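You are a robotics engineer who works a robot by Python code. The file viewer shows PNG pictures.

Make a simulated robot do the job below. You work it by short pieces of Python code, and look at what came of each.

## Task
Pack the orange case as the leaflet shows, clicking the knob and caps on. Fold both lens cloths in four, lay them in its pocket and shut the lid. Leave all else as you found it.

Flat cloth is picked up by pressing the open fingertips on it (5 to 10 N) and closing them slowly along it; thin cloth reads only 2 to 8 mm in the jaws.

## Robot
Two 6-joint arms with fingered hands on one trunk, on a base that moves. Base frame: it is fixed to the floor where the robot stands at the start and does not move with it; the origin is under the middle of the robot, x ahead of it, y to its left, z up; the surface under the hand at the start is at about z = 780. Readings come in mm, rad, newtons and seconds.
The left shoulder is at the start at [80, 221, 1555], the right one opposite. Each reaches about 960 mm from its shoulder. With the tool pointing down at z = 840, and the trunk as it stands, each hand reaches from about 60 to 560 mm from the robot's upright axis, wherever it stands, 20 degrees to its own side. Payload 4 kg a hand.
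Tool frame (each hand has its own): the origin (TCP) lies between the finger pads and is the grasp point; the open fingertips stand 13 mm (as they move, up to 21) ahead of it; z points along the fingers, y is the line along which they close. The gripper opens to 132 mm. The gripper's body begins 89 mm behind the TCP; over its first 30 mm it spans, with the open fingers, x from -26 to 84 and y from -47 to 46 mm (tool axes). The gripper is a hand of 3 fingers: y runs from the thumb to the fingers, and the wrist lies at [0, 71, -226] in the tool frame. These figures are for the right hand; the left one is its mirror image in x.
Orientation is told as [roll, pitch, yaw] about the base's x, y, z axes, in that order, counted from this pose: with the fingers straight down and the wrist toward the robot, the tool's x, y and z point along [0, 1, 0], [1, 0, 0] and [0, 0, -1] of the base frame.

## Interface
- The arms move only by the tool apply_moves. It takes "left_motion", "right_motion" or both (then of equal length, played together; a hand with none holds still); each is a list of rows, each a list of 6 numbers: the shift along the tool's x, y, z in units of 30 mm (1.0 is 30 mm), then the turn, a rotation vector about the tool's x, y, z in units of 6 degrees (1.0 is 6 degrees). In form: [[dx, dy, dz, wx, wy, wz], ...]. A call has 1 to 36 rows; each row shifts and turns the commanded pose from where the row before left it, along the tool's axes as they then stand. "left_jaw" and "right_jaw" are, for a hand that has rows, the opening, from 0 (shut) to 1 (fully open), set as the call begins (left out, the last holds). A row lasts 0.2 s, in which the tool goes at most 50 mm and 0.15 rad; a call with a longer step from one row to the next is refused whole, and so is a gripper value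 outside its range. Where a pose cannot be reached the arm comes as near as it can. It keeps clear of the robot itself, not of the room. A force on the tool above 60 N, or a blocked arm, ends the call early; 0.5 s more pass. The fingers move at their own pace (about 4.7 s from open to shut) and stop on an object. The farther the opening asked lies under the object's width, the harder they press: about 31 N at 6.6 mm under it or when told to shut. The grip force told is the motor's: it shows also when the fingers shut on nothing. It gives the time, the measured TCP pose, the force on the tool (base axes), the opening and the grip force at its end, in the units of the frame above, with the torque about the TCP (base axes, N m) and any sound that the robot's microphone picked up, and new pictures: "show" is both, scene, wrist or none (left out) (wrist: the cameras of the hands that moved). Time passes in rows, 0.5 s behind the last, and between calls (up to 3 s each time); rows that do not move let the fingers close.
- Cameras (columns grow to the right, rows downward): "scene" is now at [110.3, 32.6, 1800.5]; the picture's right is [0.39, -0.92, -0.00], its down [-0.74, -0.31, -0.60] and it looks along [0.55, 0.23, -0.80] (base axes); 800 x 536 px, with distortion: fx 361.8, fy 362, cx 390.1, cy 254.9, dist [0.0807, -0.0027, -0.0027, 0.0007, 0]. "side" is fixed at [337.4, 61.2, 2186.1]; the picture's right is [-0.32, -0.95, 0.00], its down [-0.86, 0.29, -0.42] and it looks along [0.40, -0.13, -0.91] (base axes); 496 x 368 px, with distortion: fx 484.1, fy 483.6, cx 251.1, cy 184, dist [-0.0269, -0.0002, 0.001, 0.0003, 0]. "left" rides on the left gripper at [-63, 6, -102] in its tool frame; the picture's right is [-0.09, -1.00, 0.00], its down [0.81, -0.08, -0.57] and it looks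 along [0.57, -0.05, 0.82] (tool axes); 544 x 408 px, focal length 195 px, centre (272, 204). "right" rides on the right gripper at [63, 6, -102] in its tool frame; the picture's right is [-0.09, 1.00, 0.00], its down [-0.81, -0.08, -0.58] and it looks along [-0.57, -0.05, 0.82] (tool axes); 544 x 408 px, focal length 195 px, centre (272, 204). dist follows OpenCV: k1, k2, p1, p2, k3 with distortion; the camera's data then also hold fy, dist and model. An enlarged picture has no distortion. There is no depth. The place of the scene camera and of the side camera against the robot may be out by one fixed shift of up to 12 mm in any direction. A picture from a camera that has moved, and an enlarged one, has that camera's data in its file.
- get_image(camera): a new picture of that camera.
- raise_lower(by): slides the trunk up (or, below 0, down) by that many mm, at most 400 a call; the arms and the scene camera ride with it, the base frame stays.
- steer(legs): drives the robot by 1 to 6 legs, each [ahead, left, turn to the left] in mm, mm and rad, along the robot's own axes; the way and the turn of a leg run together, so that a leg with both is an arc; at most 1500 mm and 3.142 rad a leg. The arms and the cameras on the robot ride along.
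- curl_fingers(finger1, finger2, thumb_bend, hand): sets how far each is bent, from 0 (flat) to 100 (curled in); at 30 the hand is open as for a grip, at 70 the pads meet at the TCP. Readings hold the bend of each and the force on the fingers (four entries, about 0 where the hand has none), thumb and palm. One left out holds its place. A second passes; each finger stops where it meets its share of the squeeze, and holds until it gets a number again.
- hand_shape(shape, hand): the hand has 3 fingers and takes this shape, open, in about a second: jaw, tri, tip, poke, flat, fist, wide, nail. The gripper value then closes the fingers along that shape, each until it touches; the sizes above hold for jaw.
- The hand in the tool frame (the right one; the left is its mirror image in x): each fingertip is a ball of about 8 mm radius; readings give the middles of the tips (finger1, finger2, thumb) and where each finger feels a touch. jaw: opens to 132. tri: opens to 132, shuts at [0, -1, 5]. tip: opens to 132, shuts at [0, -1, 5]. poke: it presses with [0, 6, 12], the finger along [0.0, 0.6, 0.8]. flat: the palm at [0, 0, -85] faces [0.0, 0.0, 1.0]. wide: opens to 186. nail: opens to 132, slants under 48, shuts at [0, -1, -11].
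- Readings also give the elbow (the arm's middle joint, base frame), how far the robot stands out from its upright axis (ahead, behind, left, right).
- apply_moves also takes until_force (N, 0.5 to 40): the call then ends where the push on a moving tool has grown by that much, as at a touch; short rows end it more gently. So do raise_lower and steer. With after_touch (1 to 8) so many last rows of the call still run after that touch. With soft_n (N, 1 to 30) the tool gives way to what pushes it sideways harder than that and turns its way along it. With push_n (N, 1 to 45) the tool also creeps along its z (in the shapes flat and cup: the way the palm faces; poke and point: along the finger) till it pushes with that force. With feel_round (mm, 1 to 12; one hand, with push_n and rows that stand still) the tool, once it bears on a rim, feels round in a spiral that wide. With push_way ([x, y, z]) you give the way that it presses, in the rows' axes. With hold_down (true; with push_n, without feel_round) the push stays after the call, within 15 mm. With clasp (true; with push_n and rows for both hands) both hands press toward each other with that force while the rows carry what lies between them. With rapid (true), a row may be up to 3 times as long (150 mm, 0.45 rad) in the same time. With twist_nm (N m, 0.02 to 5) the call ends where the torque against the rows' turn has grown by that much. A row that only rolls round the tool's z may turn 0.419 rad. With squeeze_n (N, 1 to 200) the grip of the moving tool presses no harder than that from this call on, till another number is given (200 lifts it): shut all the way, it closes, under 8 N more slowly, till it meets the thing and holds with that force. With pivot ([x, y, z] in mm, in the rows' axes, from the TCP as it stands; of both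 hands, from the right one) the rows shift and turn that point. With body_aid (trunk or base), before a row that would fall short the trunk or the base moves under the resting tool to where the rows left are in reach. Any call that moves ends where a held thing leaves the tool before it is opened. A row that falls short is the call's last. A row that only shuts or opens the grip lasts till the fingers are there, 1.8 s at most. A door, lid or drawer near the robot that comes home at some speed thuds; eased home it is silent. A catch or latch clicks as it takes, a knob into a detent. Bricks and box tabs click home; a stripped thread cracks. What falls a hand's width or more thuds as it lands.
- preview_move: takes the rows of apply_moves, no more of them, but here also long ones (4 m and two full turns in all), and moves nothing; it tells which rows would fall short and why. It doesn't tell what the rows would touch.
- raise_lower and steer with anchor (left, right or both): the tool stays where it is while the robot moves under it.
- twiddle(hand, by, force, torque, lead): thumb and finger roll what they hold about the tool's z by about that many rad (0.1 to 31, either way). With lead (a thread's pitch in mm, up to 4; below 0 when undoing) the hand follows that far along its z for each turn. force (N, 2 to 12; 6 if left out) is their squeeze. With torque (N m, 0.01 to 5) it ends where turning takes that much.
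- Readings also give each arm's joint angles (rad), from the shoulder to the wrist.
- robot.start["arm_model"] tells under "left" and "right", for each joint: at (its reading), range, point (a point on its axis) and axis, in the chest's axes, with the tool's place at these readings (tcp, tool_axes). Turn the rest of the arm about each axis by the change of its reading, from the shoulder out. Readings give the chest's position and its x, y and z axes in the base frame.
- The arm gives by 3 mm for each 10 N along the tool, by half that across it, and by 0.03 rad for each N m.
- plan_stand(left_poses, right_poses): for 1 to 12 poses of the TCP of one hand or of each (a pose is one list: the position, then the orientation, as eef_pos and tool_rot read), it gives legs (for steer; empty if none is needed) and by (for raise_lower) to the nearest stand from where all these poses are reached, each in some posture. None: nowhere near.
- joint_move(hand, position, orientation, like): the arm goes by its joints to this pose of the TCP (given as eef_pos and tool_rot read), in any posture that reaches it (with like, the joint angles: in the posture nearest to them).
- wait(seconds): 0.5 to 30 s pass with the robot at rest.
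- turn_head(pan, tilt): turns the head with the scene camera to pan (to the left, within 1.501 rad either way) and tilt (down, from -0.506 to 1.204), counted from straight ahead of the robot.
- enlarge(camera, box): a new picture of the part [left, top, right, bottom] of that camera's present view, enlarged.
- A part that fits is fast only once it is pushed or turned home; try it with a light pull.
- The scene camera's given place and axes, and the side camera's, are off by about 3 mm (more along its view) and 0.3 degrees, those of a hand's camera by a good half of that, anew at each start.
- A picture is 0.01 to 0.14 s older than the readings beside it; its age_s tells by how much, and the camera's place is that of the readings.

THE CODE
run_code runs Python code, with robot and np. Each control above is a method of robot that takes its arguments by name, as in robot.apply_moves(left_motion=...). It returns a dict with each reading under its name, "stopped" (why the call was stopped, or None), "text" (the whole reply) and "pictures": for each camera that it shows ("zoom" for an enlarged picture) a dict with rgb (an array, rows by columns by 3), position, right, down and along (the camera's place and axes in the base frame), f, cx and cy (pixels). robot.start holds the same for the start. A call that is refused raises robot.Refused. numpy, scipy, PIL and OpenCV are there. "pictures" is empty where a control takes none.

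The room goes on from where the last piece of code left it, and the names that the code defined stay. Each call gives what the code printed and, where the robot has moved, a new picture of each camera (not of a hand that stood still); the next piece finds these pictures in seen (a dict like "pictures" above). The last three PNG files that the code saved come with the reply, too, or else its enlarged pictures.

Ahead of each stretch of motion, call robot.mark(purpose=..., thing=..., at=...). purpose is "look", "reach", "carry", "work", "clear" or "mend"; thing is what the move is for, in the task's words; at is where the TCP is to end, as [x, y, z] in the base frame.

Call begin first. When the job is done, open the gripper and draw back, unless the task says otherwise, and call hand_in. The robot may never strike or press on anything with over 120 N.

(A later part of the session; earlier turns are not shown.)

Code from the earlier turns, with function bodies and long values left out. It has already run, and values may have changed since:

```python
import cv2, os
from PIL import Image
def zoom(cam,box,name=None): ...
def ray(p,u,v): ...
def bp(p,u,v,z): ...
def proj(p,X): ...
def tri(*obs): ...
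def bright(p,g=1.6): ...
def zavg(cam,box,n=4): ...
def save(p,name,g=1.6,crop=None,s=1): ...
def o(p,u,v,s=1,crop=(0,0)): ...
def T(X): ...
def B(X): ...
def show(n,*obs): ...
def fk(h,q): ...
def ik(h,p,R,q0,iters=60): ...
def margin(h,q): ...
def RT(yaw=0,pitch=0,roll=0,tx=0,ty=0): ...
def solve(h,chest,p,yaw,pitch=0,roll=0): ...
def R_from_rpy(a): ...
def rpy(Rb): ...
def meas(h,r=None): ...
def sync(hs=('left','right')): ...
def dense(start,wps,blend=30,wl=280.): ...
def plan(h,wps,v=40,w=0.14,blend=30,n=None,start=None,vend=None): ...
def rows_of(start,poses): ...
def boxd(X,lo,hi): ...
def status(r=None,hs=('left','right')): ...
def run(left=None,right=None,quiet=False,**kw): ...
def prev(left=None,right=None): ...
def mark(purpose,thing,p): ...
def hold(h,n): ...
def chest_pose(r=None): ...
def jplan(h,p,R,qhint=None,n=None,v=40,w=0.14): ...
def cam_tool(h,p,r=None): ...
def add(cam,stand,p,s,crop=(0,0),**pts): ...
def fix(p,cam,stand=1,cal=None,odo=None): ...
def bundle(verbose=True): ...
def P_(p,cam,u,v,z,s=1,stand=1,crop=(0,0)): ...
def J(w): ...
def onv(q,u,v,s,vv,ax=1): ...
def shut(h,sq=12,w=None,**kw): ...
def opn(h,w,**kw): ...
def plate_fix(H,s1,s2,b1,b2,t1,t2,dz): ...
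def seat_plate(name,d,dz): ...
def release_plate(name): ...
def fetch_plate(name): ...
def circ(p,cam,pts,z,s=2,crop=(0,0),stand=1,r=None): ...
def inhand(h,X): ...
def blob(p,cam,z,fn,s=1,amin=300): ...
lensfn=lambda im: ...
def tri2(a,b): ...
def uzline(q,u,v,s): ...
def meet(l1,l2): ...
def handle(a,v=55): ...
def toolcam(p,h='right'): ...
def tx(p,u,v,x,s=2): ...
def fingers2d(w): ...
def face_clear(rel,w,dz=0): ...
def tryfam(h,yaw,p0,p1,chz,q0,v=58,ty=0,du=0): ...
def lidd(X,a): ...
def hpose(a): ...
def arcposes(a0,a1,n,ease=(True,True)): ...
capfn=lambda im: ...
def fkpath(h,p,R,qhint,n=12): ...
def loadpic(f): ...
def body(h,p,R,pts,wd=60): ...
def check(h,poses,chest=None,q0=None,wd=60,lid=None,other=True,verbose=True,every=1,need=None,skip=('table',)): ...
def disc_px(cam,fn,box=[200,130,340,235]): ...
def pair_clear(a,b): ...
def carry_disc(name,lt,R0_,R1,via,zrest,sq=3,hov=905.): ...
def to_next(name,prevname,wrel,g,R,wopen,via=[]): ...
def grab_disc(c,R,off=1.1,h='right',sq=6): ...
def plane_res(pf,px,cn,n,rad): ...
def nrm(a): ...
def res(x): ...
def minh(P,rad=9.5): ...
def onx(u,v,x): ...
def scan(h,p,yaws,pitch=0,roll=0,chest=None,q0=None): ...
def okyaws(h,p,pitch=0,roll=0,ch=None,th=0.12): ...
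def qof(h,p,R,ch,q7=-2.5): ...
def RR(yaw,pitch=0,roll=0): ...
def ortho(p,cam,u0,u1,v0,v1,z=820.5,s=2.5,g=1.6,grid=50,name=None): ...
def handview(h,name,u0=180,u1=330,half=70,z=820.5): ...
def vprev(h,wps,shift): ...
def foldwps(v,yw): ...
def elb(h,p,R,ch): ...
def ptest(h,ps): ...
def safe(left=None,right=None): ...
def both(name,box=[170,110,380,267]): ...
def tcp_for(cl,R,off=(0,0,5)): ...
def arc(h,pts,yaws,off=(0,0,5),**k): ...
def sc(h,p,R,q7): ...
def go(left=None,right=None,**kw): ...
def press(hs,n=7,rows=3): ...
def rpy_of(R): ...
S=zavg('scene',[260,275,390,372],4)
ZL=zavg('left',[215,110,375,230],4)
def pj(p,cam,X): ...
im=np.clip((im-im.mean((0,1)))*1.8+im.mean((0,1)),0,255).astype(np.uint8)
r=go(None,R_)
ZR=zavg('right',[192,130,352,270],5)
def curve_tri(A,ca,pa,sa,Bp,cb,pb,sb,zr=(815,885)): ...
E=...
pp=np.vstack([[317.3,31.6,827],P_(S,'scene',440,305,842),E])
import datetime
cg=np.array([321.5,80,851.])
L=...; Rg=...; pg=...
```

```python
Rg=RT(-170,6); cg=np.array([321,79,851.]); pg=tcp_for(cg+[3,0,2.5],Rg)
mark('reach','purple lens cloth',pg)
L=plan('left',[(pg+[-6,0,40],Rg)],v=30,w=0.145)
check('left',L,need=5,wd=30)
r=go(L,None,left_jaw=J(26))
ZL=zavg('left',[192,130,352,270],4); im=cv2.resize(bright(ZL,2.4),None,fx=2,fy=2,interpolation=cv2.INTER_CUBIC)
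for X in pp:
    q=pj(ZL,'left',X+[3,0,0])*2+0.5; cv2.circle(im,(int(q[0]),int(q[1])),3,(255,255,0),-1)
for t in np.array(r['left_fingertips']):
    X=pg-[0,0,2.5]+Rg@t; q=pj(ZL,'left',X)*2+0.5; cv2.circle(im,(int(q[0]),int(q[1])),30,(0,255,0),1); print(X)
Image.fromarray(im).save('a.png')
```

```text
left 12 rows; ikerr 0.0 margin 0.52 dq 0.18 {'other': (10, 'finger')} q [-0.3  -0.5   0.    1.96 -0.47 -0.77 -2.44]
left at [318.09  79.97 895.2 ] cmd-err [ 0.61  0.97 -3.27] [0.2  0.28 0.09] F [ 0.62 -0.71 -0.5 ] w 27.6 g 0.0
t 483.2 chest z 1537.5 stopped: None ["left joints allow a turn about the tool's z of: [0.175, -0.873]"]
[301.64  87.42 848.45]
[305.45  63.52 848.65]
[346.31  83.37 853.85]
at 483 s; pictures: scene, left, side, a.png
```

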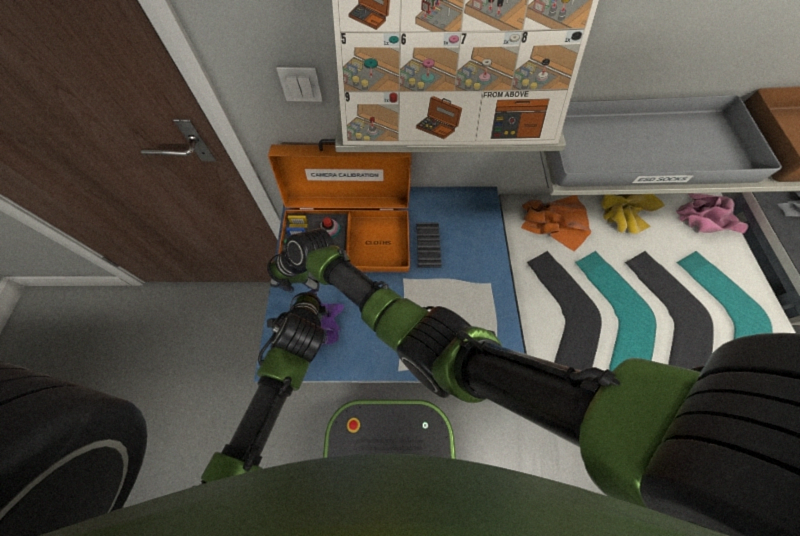

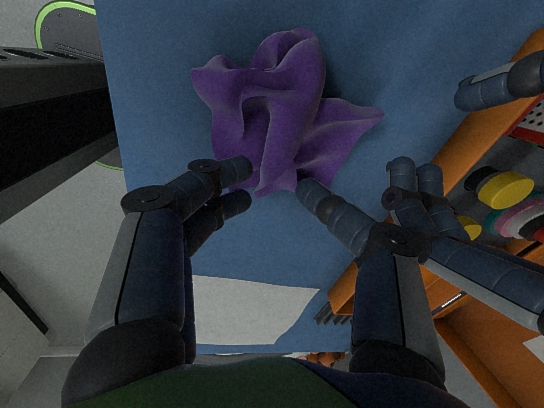

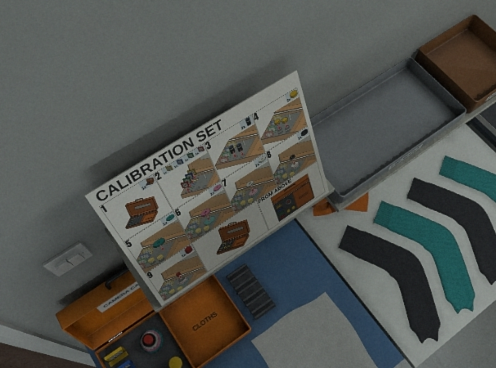

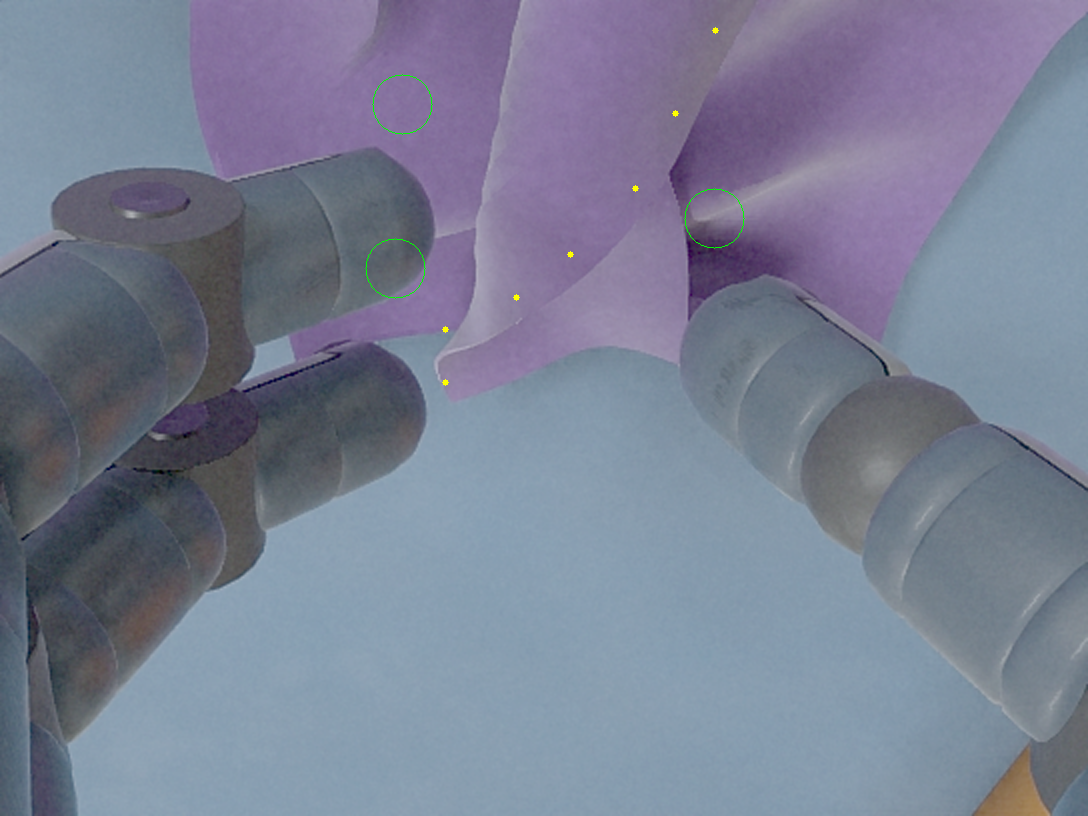

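```python
E2=curve_tri(S,'scene',[(400,283),(380,271),(358,259),(340,255)],1,ZL,'left',[(445,355),(520,320),(570,290),(620,245),(670,175),(700,100),(740,30)],2)
print('fold'); E3=curve_tri(S,'scene',[(400,305),(370,307),(340,307),(310,308)],1,ZL,'left',[(445,355),(475,300),(477,230),(492,160),(505,80),(520,0)],2)
print(tri2((S,'scene',1,483,304,1),(ZL,'left',1,453,401,2)))
Z2=zavg('left',[170,15,400,205],4); Image.fromarray(cv2.resize(bright(Z2,2.4),None,fx=2,fy=2,interpolation=cv2.INTER_CUBIC)).save('a.png')
```

```text
(400, 283) [315.53  65.77 868.75] 0.4
(380, 271) [319.14  74.09 875.5 ] 0.4
(358, 259) [322.98  83.42 881.25] 0.1
(340, 255) [323.76  90.99 884.75] 11.8
fold
(400, 305) [319.77  74.53 815.75] 0.2
(370, 307) [318.6   88.76 816.25] 0.2
(340, 307) [314.54 100.03 831.  ] 10.5
(310, 308) [306.7  108.04 858.  ] 47.3
(array([318.81,  32.2 , 832.12]), [2.8, 2.8])
at 483 s; pictures: a.png
```

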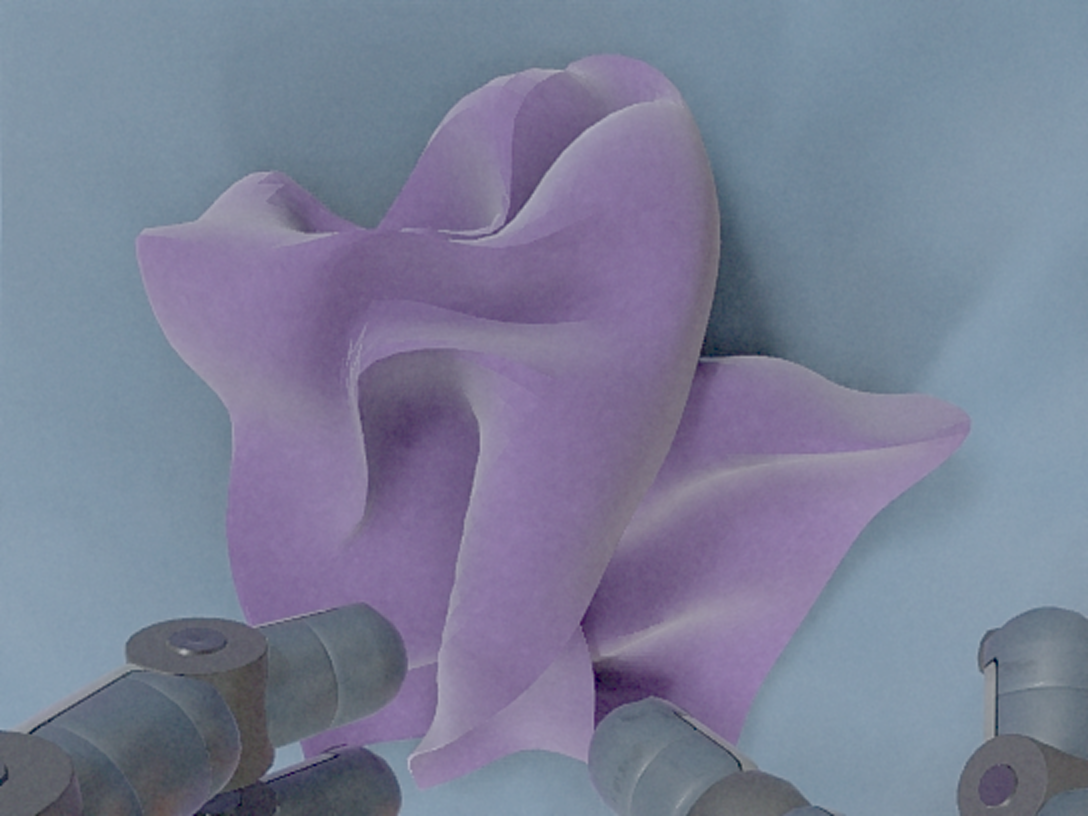

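```python
pg=pg+[3,0,-4]
mark('reach','purple lens cloth',pg)
r=go(plan('left',[(pg,Rg)],v=18),None)
r=run(hold('left',6),None,left_jaw=0.0,squeeze_n=14); print(r['left_gripper_width'],r['left_grasp_force'])
if r['left_grasp_force']<8: r=run(hold('left',2),None)
mark('work','purple lens cloth',(268,72,905))
L=plan('left',[(pg+[-8,-2,28],Rg),(np.array([268,72,905.]),RT(-160,8))],v=22)
r=go(L,None)
S=zavg('scene',[260,275,390,372],3); save(S,'a.png',2.0)
both('c.png',[100,40,444,298])
```

```text
left at [326.11  79.52 851.6 ] cmd-err [-0.37  0.52 -2.87] [0.2  0.28 0.09] F [ 1.25 -0.69 -0.3 ] w 27.6 g 0.0
t 484.6 chest z 1537.5 stopped: None ["left joints allow a turn about the tool's z of: [0.175, -1.047]"]
left at [326.17  79.4  851.7 ] cmd-err [-0.3   0.4  -2.77] [0.08 0.26 0.08] F [ 0.62 -0.71 -0.3 ] w 0.0 g 13.4
t 487.7 chest z 1537.5 stopped: None ["left joints allow a turn about the tool's z of: [0.175, -1.047]"]
0.0 13.4
left at [268.24  72.75 902.7 ] cmd-err [ 0.24  0.75 -2.3 ] [0.16 0.07 0.16] F [ 0.48 -0.15 -1.1 ] w 0.0 g 14.4
t 489.4 chest z 1537.5 stopped: None ["left joints allow a turn about the tool's z of: [0.349, -1.222]"]
at 489 s; pictures: scene, left, side, a.png, c.png
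```

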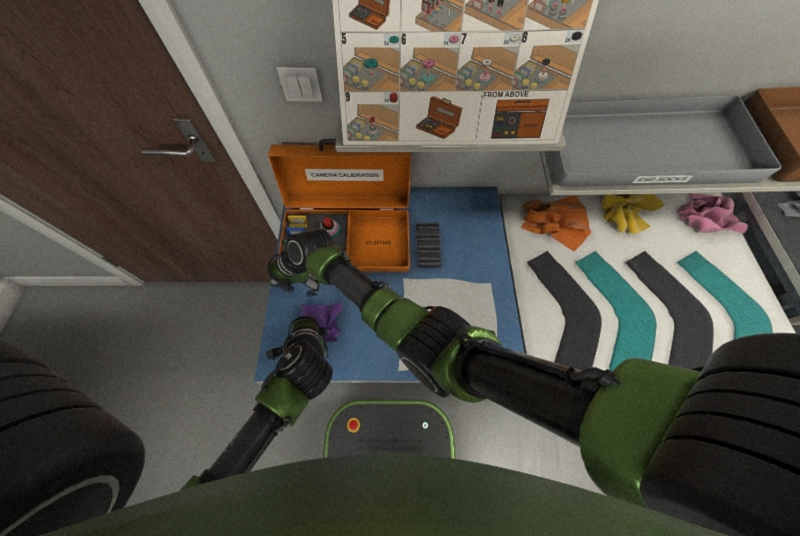

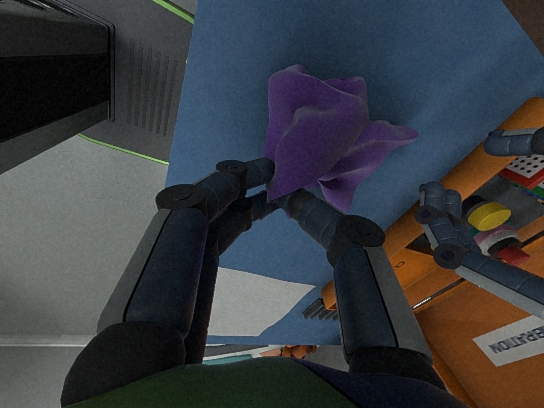

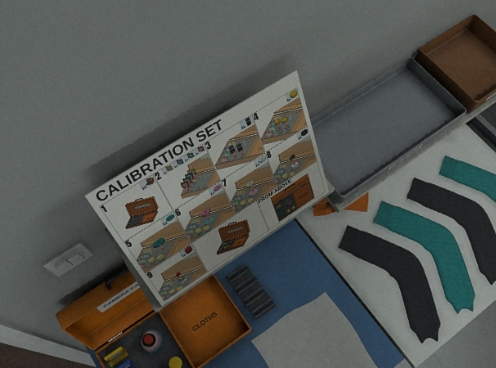

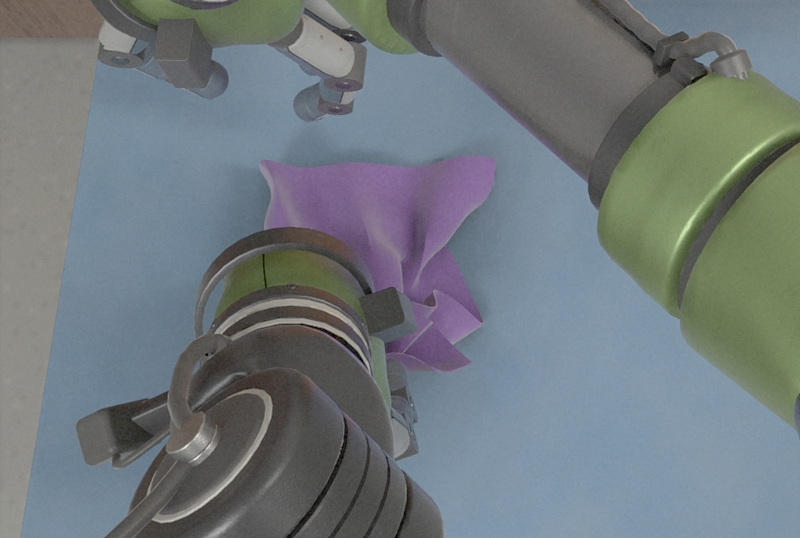

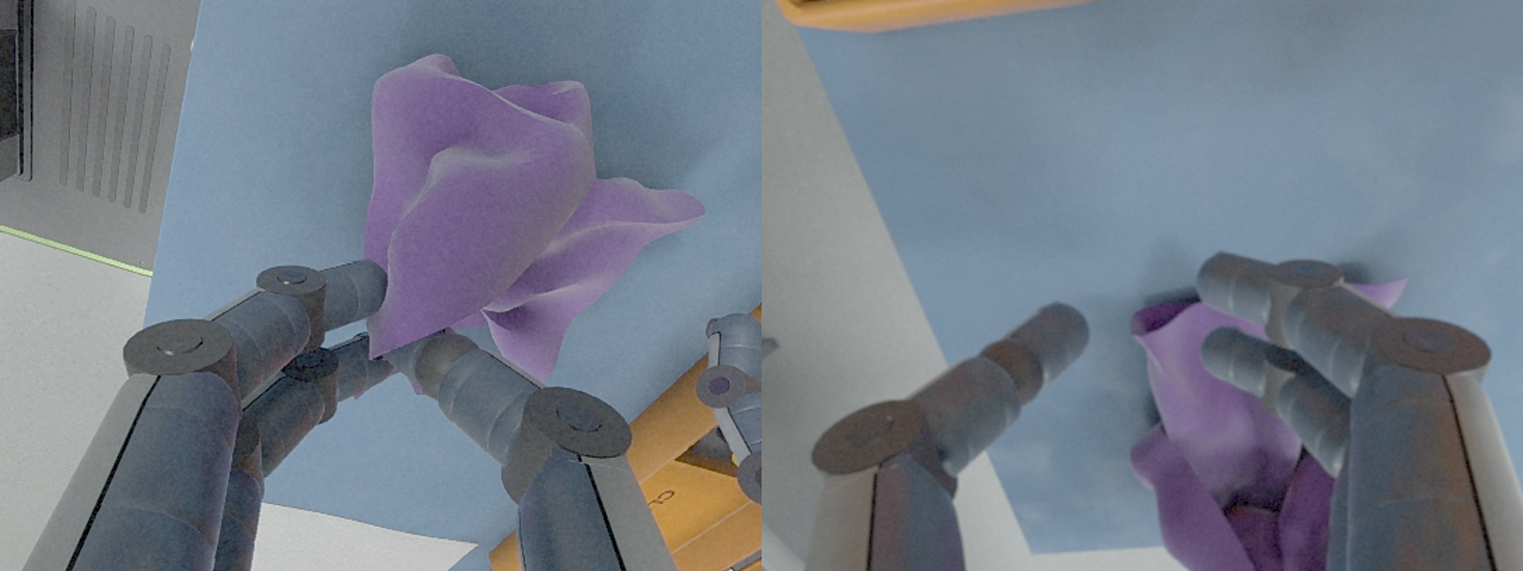

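```python
ZR=zavg('right',[192,130,352,270],4); Image.fromarray(cv2.resize(bright(ZR,2.4),None,fx=2,fy=2,interpolation=cv2.INTER_CUBIC)).save('b.png')
ortho(S,'scene',280,430,0,190,z=835,s=4,g=2.2,name='a.png')
print(P_(S,'scene',262,161,842),P_(S,'scene',495,157,829))
```

```text
[383.05 142.67 842.  ] [390.12  32.08 829.  ]
at 489 s; pictures: b.png, a.png
```

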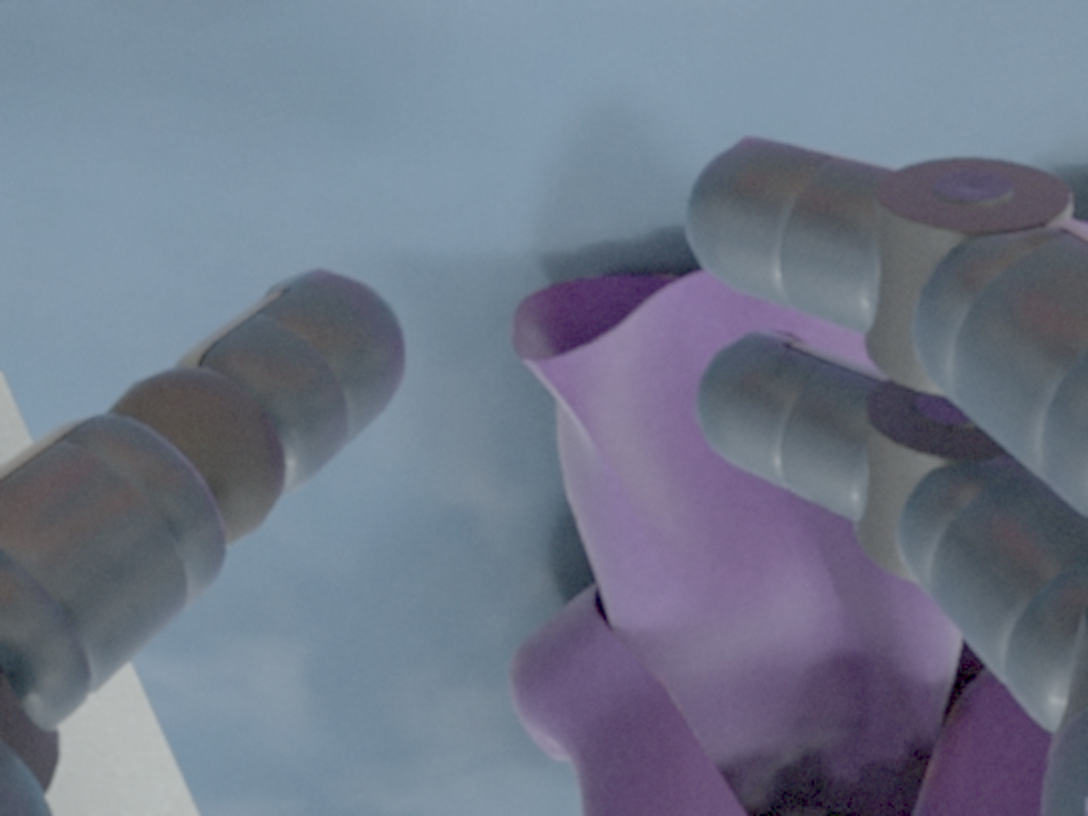

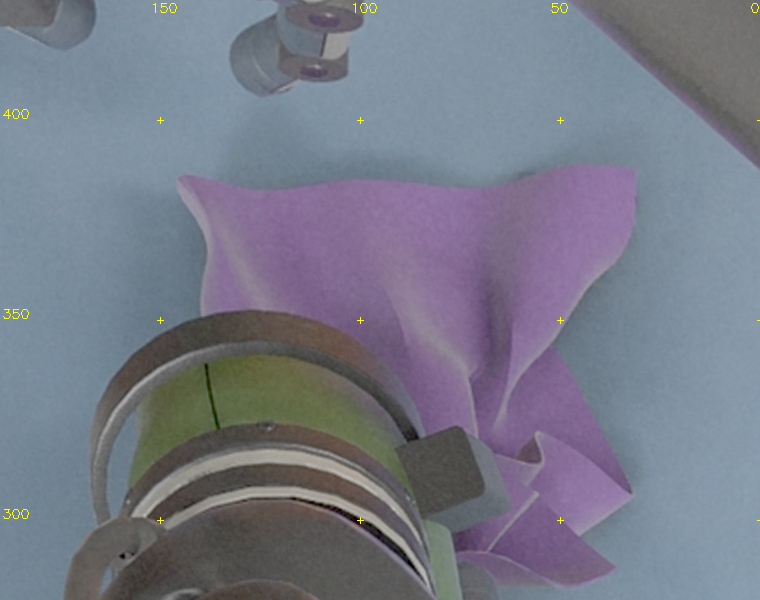

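```python
Rr=RT(-90,0); pn=np.array([373,130,841.])
mark('reach','purple lens cloth',pn)
R_=plan('right',[(np.array([378,131,868.]),Rr),(pn,Rr)],v=20,blend=15)
check('right',R_,need=5,wd=32)
r=go(None,R_)
press(['right'],4)
r=run(None,hold('right',8),right_jaw=0.0,squeeze_n=15,push_n=4)
both('c.png',[100,40,444,298])
```

```text
right 5 rows; ikerr 0.0 margin 0.78 dq 0.07 {'table': (6, 'tip'), 'other': (23, 'palm')} q [-0.85  0.43  0.    0.82  0.64 -0.79  2.07]
right at [373.42 129.63 838.7 ] cmd-err [ 0.42 -0.37 -2.3 ] [-0.29  0.   -0.41] F [ 0.24 -0.59  0.6 ] w 32.0 g 0.1
t 490.9 chest z 1537.5 stopped: None ["right joints allow a turn about the tool's z of: [0.524, -0.698]"]
right at [373.2  129.59 835.3 ] cmd-err [0. 0. 0.] [0. 0. 0.] F [ 0.52 -0.68  3.8 ] w 32.0 g 0.0
t 491.9 chest z 1537.6 stopped: None ["right joints allow a turn about the tool's z of: [0.524, -0.698]"]
right at [373.52 129.6  835.4 ] cmd-err [0.32 0.01 0.1 ] [0.   0.11 0.11] F [ 0.07 -0.12  2.7 ] w 0.0 g 15.0
t 495.6 chest z 1537.5 stopped: None ["right joints allow a turn about the tool's z of: [0.524, -0.698]"]
at 496 s; pictures: scene, right, side, c.png
```

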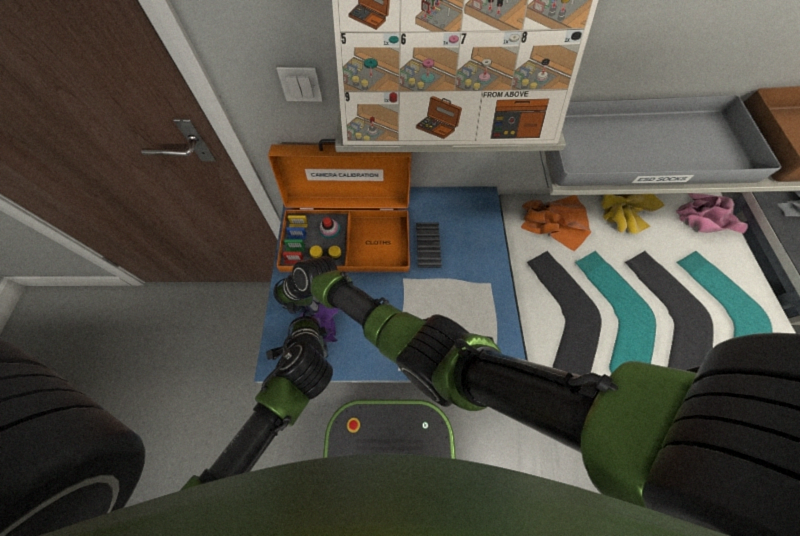

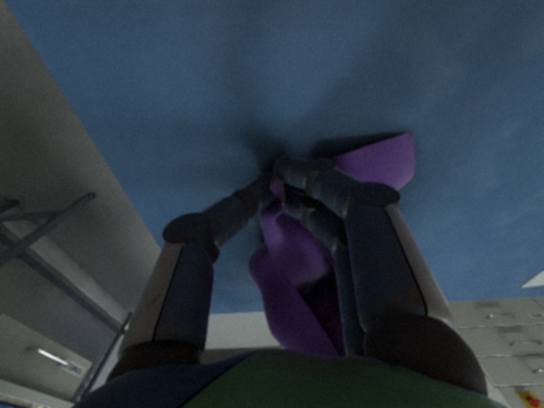

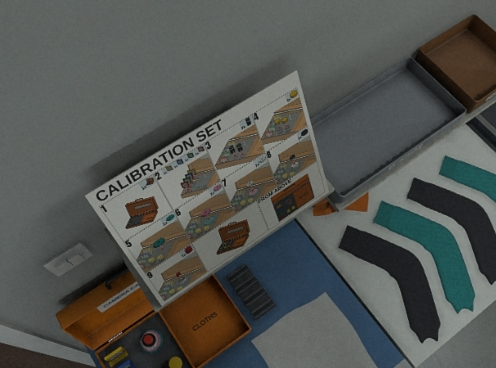

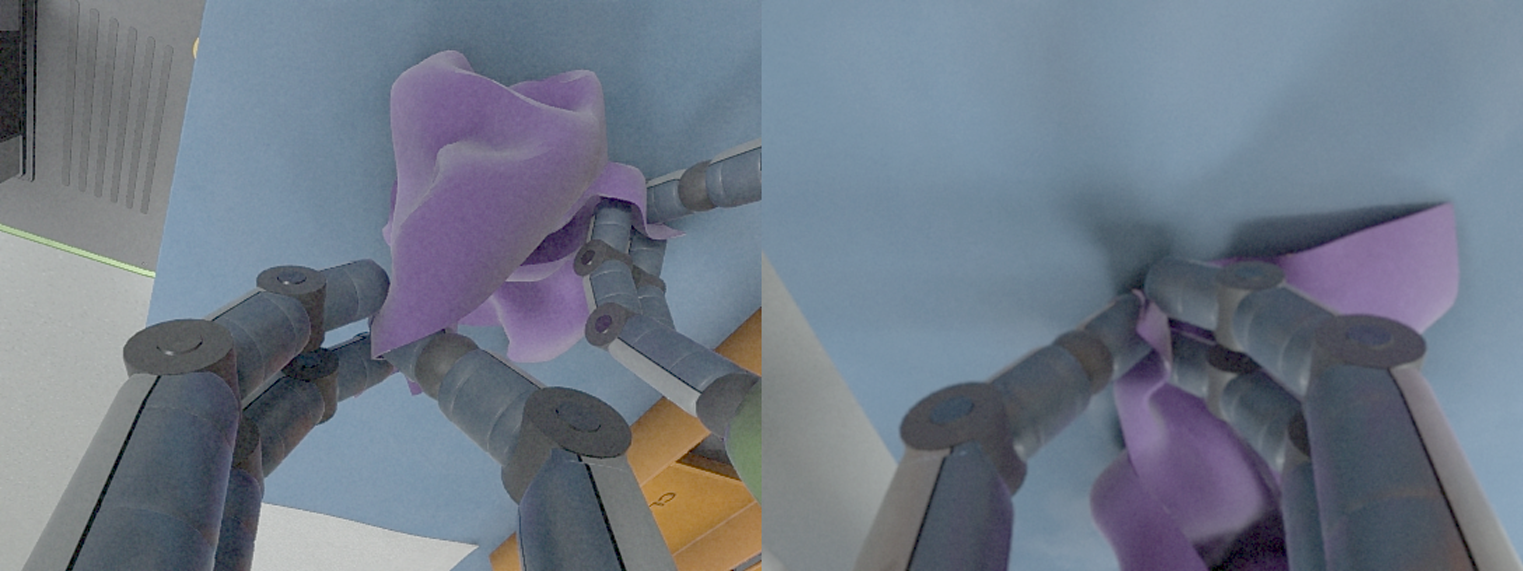

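```python
mark('work','purple lens cloth',(226,100,1010))
Rl=RT(-155,0); Rr=RT(-90,0)
R_=plan('right',[(np.array([395,125,900.]),Rr),(np.array([446,112,1010.]),Rr)],v=26)
L=plan('left',[(np.array([250,80,935.]),RT(-158,5)),(np.array([228,92,1012.]),Rl)],v=26,n=len(R_))
check('left',L,other=False,need=5);check('right',R_,other=False,need=5); pair_clear(L,R_)
r=go(L,R_)
S=zavg('scene',[220,230,420,390],3); save(S,'a.png',2.0)
both('c.png',[60,0,484,318])
```

```text
left 9 rows; ikerr 0.0 margin 0.16 dq 0.05 {} q [-0.46 -0.69  0.    2.41 -0.55 -1.29 -2.21]
right 9 rows; ikerr 0.0 margin 0.74 dq 0.11 {'table': (12, 'tip')} q [-0.73  0.45  0.    1.29  0.53 -1.27  2.26]
arms clear by 33
left at [ 228.84   92.36 1009.5 ] cmd-err [ 0.84  0.36 -2.5 ] [0.11 0.3  0.19] F [ 0.96 -0.29 -0.2 ] w 0.0 g 13.5
right at [ 444.88  110.63 1008.8 ] cmd-err [-1.12 -1.37 -1.2 ] [ 0.11 -0.29 -0.3 ] F [-0.54 -0.05  0.1 ] w 0.0 g 15.2
t 498.6 chest z 1537.5 stopped: None ["left joints allow a turn about the tool's z of: [0.524, -0.873]", "right joints allow a turn about the tool's z of: [0.524, -5.411]"]
at 499 s; pictures: scene, right, left, side, a.png, c.png
```

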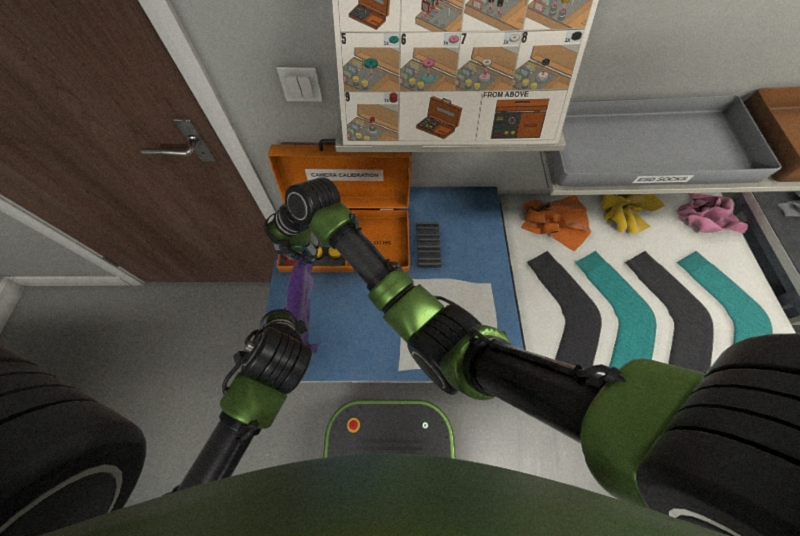

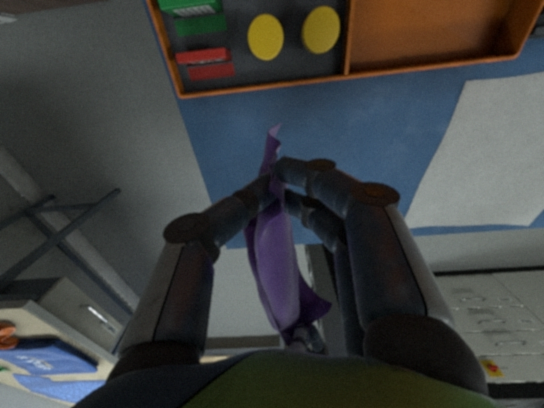

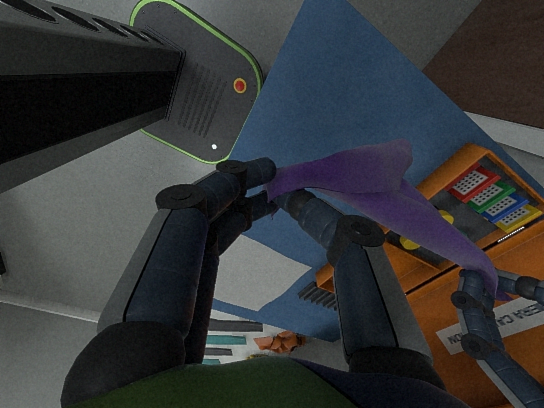

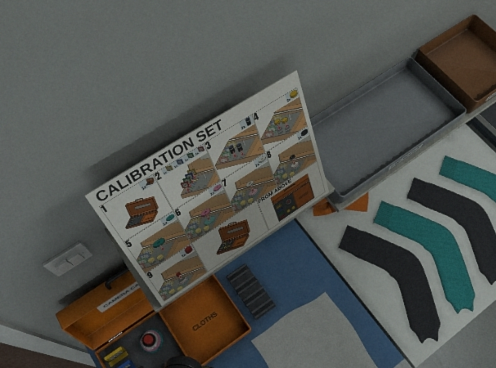

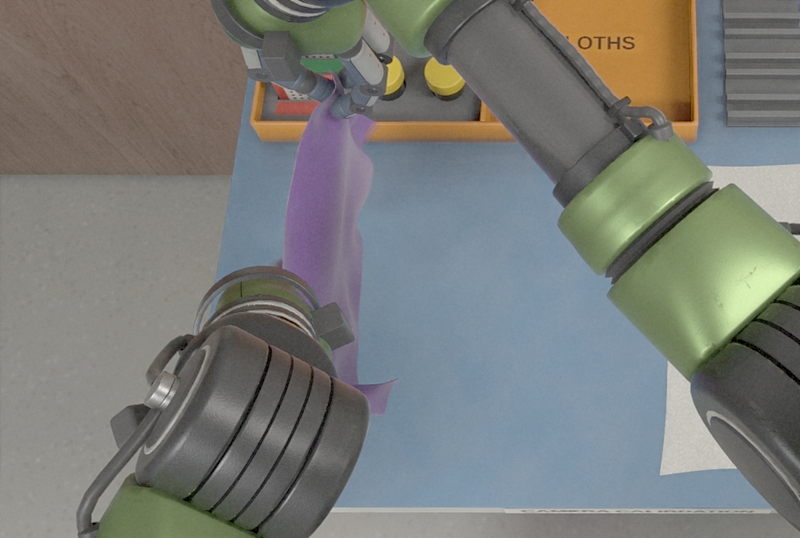

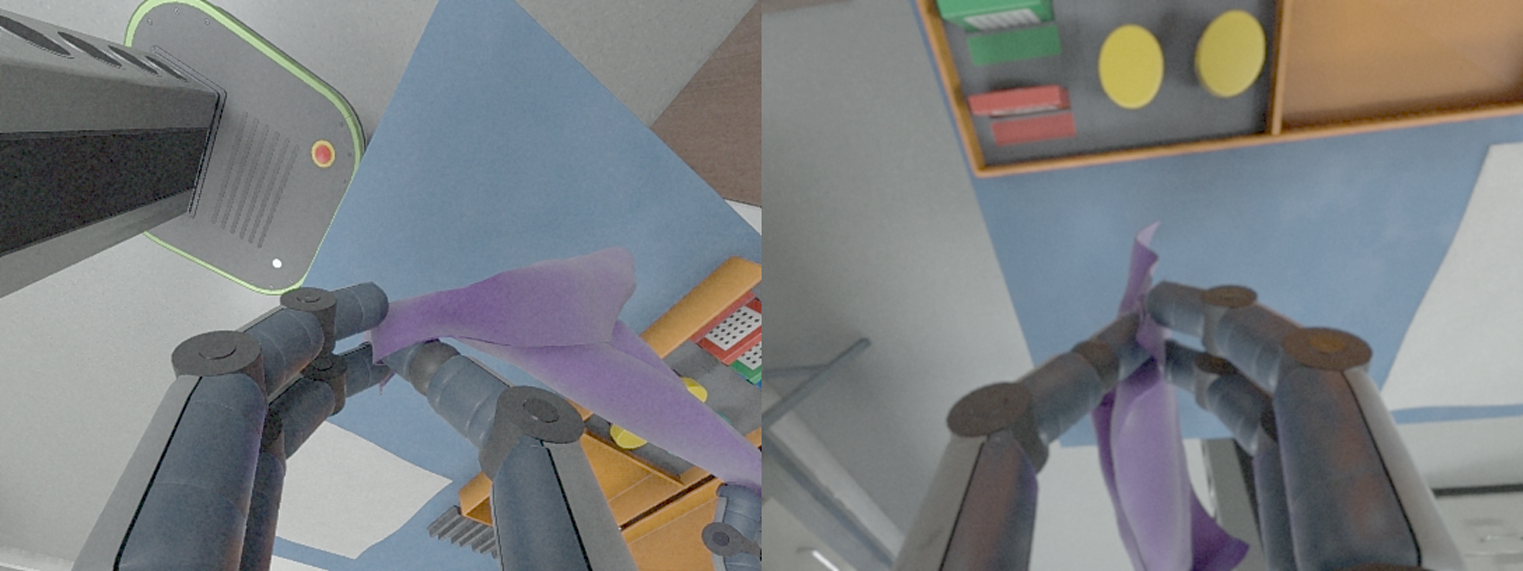

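```python
ZL=zavg('left',[250,110,520,312],4); Image.fromarray(cv2.resize(bright(ZL,2.4),None,fx=2,fy=2,interpolation=cv2.INTER_CUBIC)).save('a.png')
ZR=zavg('right',[190,110,380,360],4); Image.fromarray(cv2.resize(bright(ZR,2.4),None,fx=2,fy=2,interpolation=cv2.INTER_CUBIC)).save('b.png')
S=zavg('scene',[255,245,365,365],4); save(S,'c.png',2.0,s=1.5)
```

```text
at 499 s; pictures: a.png, b.png, c.png
```

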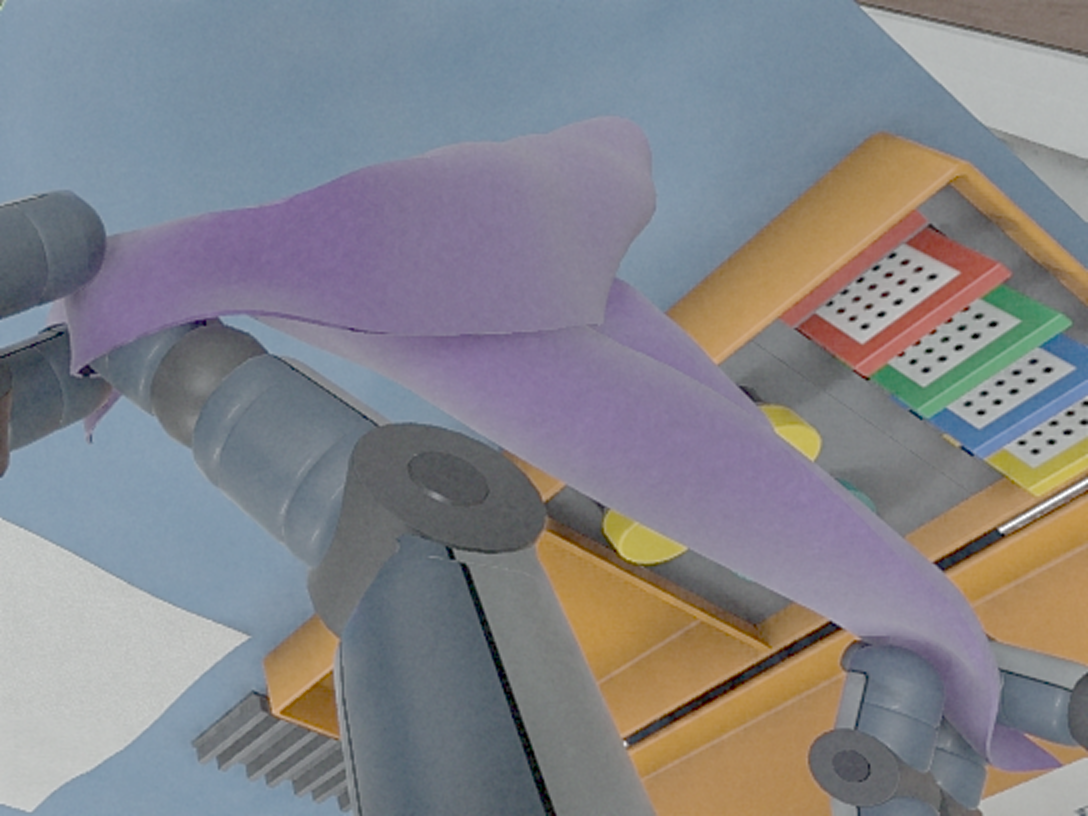

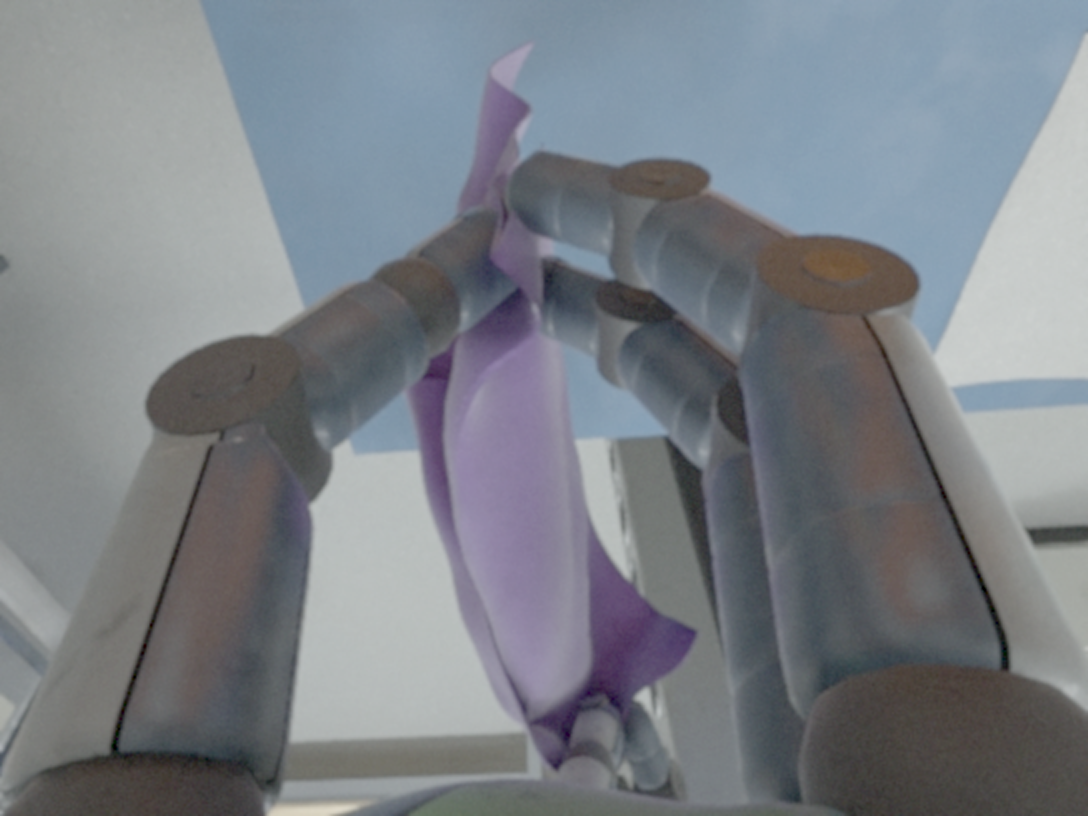

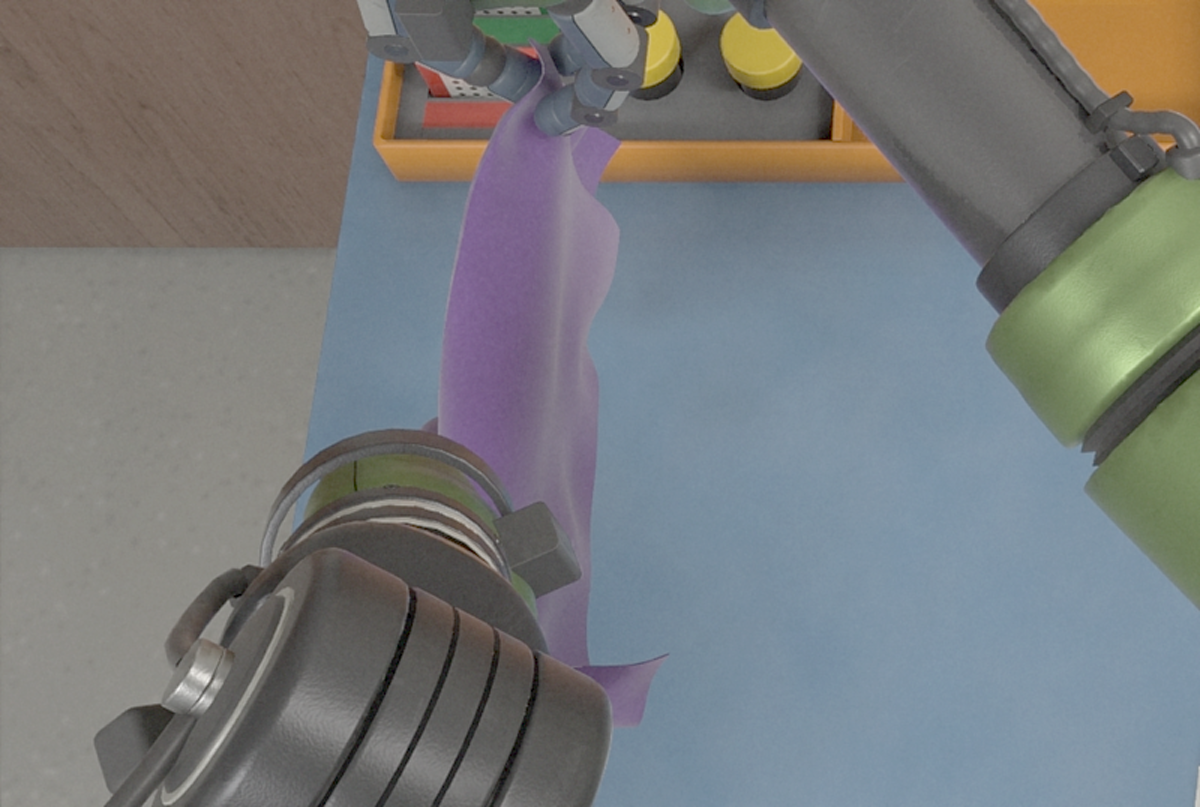

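```python
mark('work','purple lens cloth',(236,100,1005))
L=plan('left',[(np.array([240,100,1003.]),RT(-85,10))],v=26,w=0.145)
R_=plan('right',[(np.array([460,108,1003.]),RT(-90,0))],v=26,n=len(L))
check('left',L,other=False,need=5);check('right',R_,other=False,need=5); pair_clear(L,R_)
r=go(L,R_)
S=zavg('scene',[220,230,420,390],3); save(S,'a.png',2.0)
both('c.png',[60,0,484,318])
```

```text
left 11 rows; ikerr 0.0 margin 0.03 dq 0.13 {} q [-0.52 -0.52  0.    2.3  -0.71 -1.98 -1.13]
right 11 rows; ikerr 0.0 margin 0.74 dq 0.03 {} q [-0.71  0.47  0.    1.23  0.54 -1.25  2.23]
arms clear by 58
left at [ 242.01  100.27 1000.2 ] cmd-err [ 2.01  0.27 -2.8 ] [-0.04 -0.13  0.17] F [ 6.43 -0.18  0.  ] w 0.0 g 14.0
right at [ 457.57  106.99 1001.9 ] cmd-err [-2.43 -1.01 -1.1 ] [-0.   -0.17 -0.3 ] F [-4.46  0.1   0.3 ] w 0.0 g 15.4
t 502.1 chest z 1537.5 stopped: None ["left joints allow a turn about the tool's z of: [1.571, 0.0]", "right joints allow a turn about the tool's z of: [0.524, -1.745]"]
at 503 s; pictures: scene, right, left, side, a.png, c.png
```

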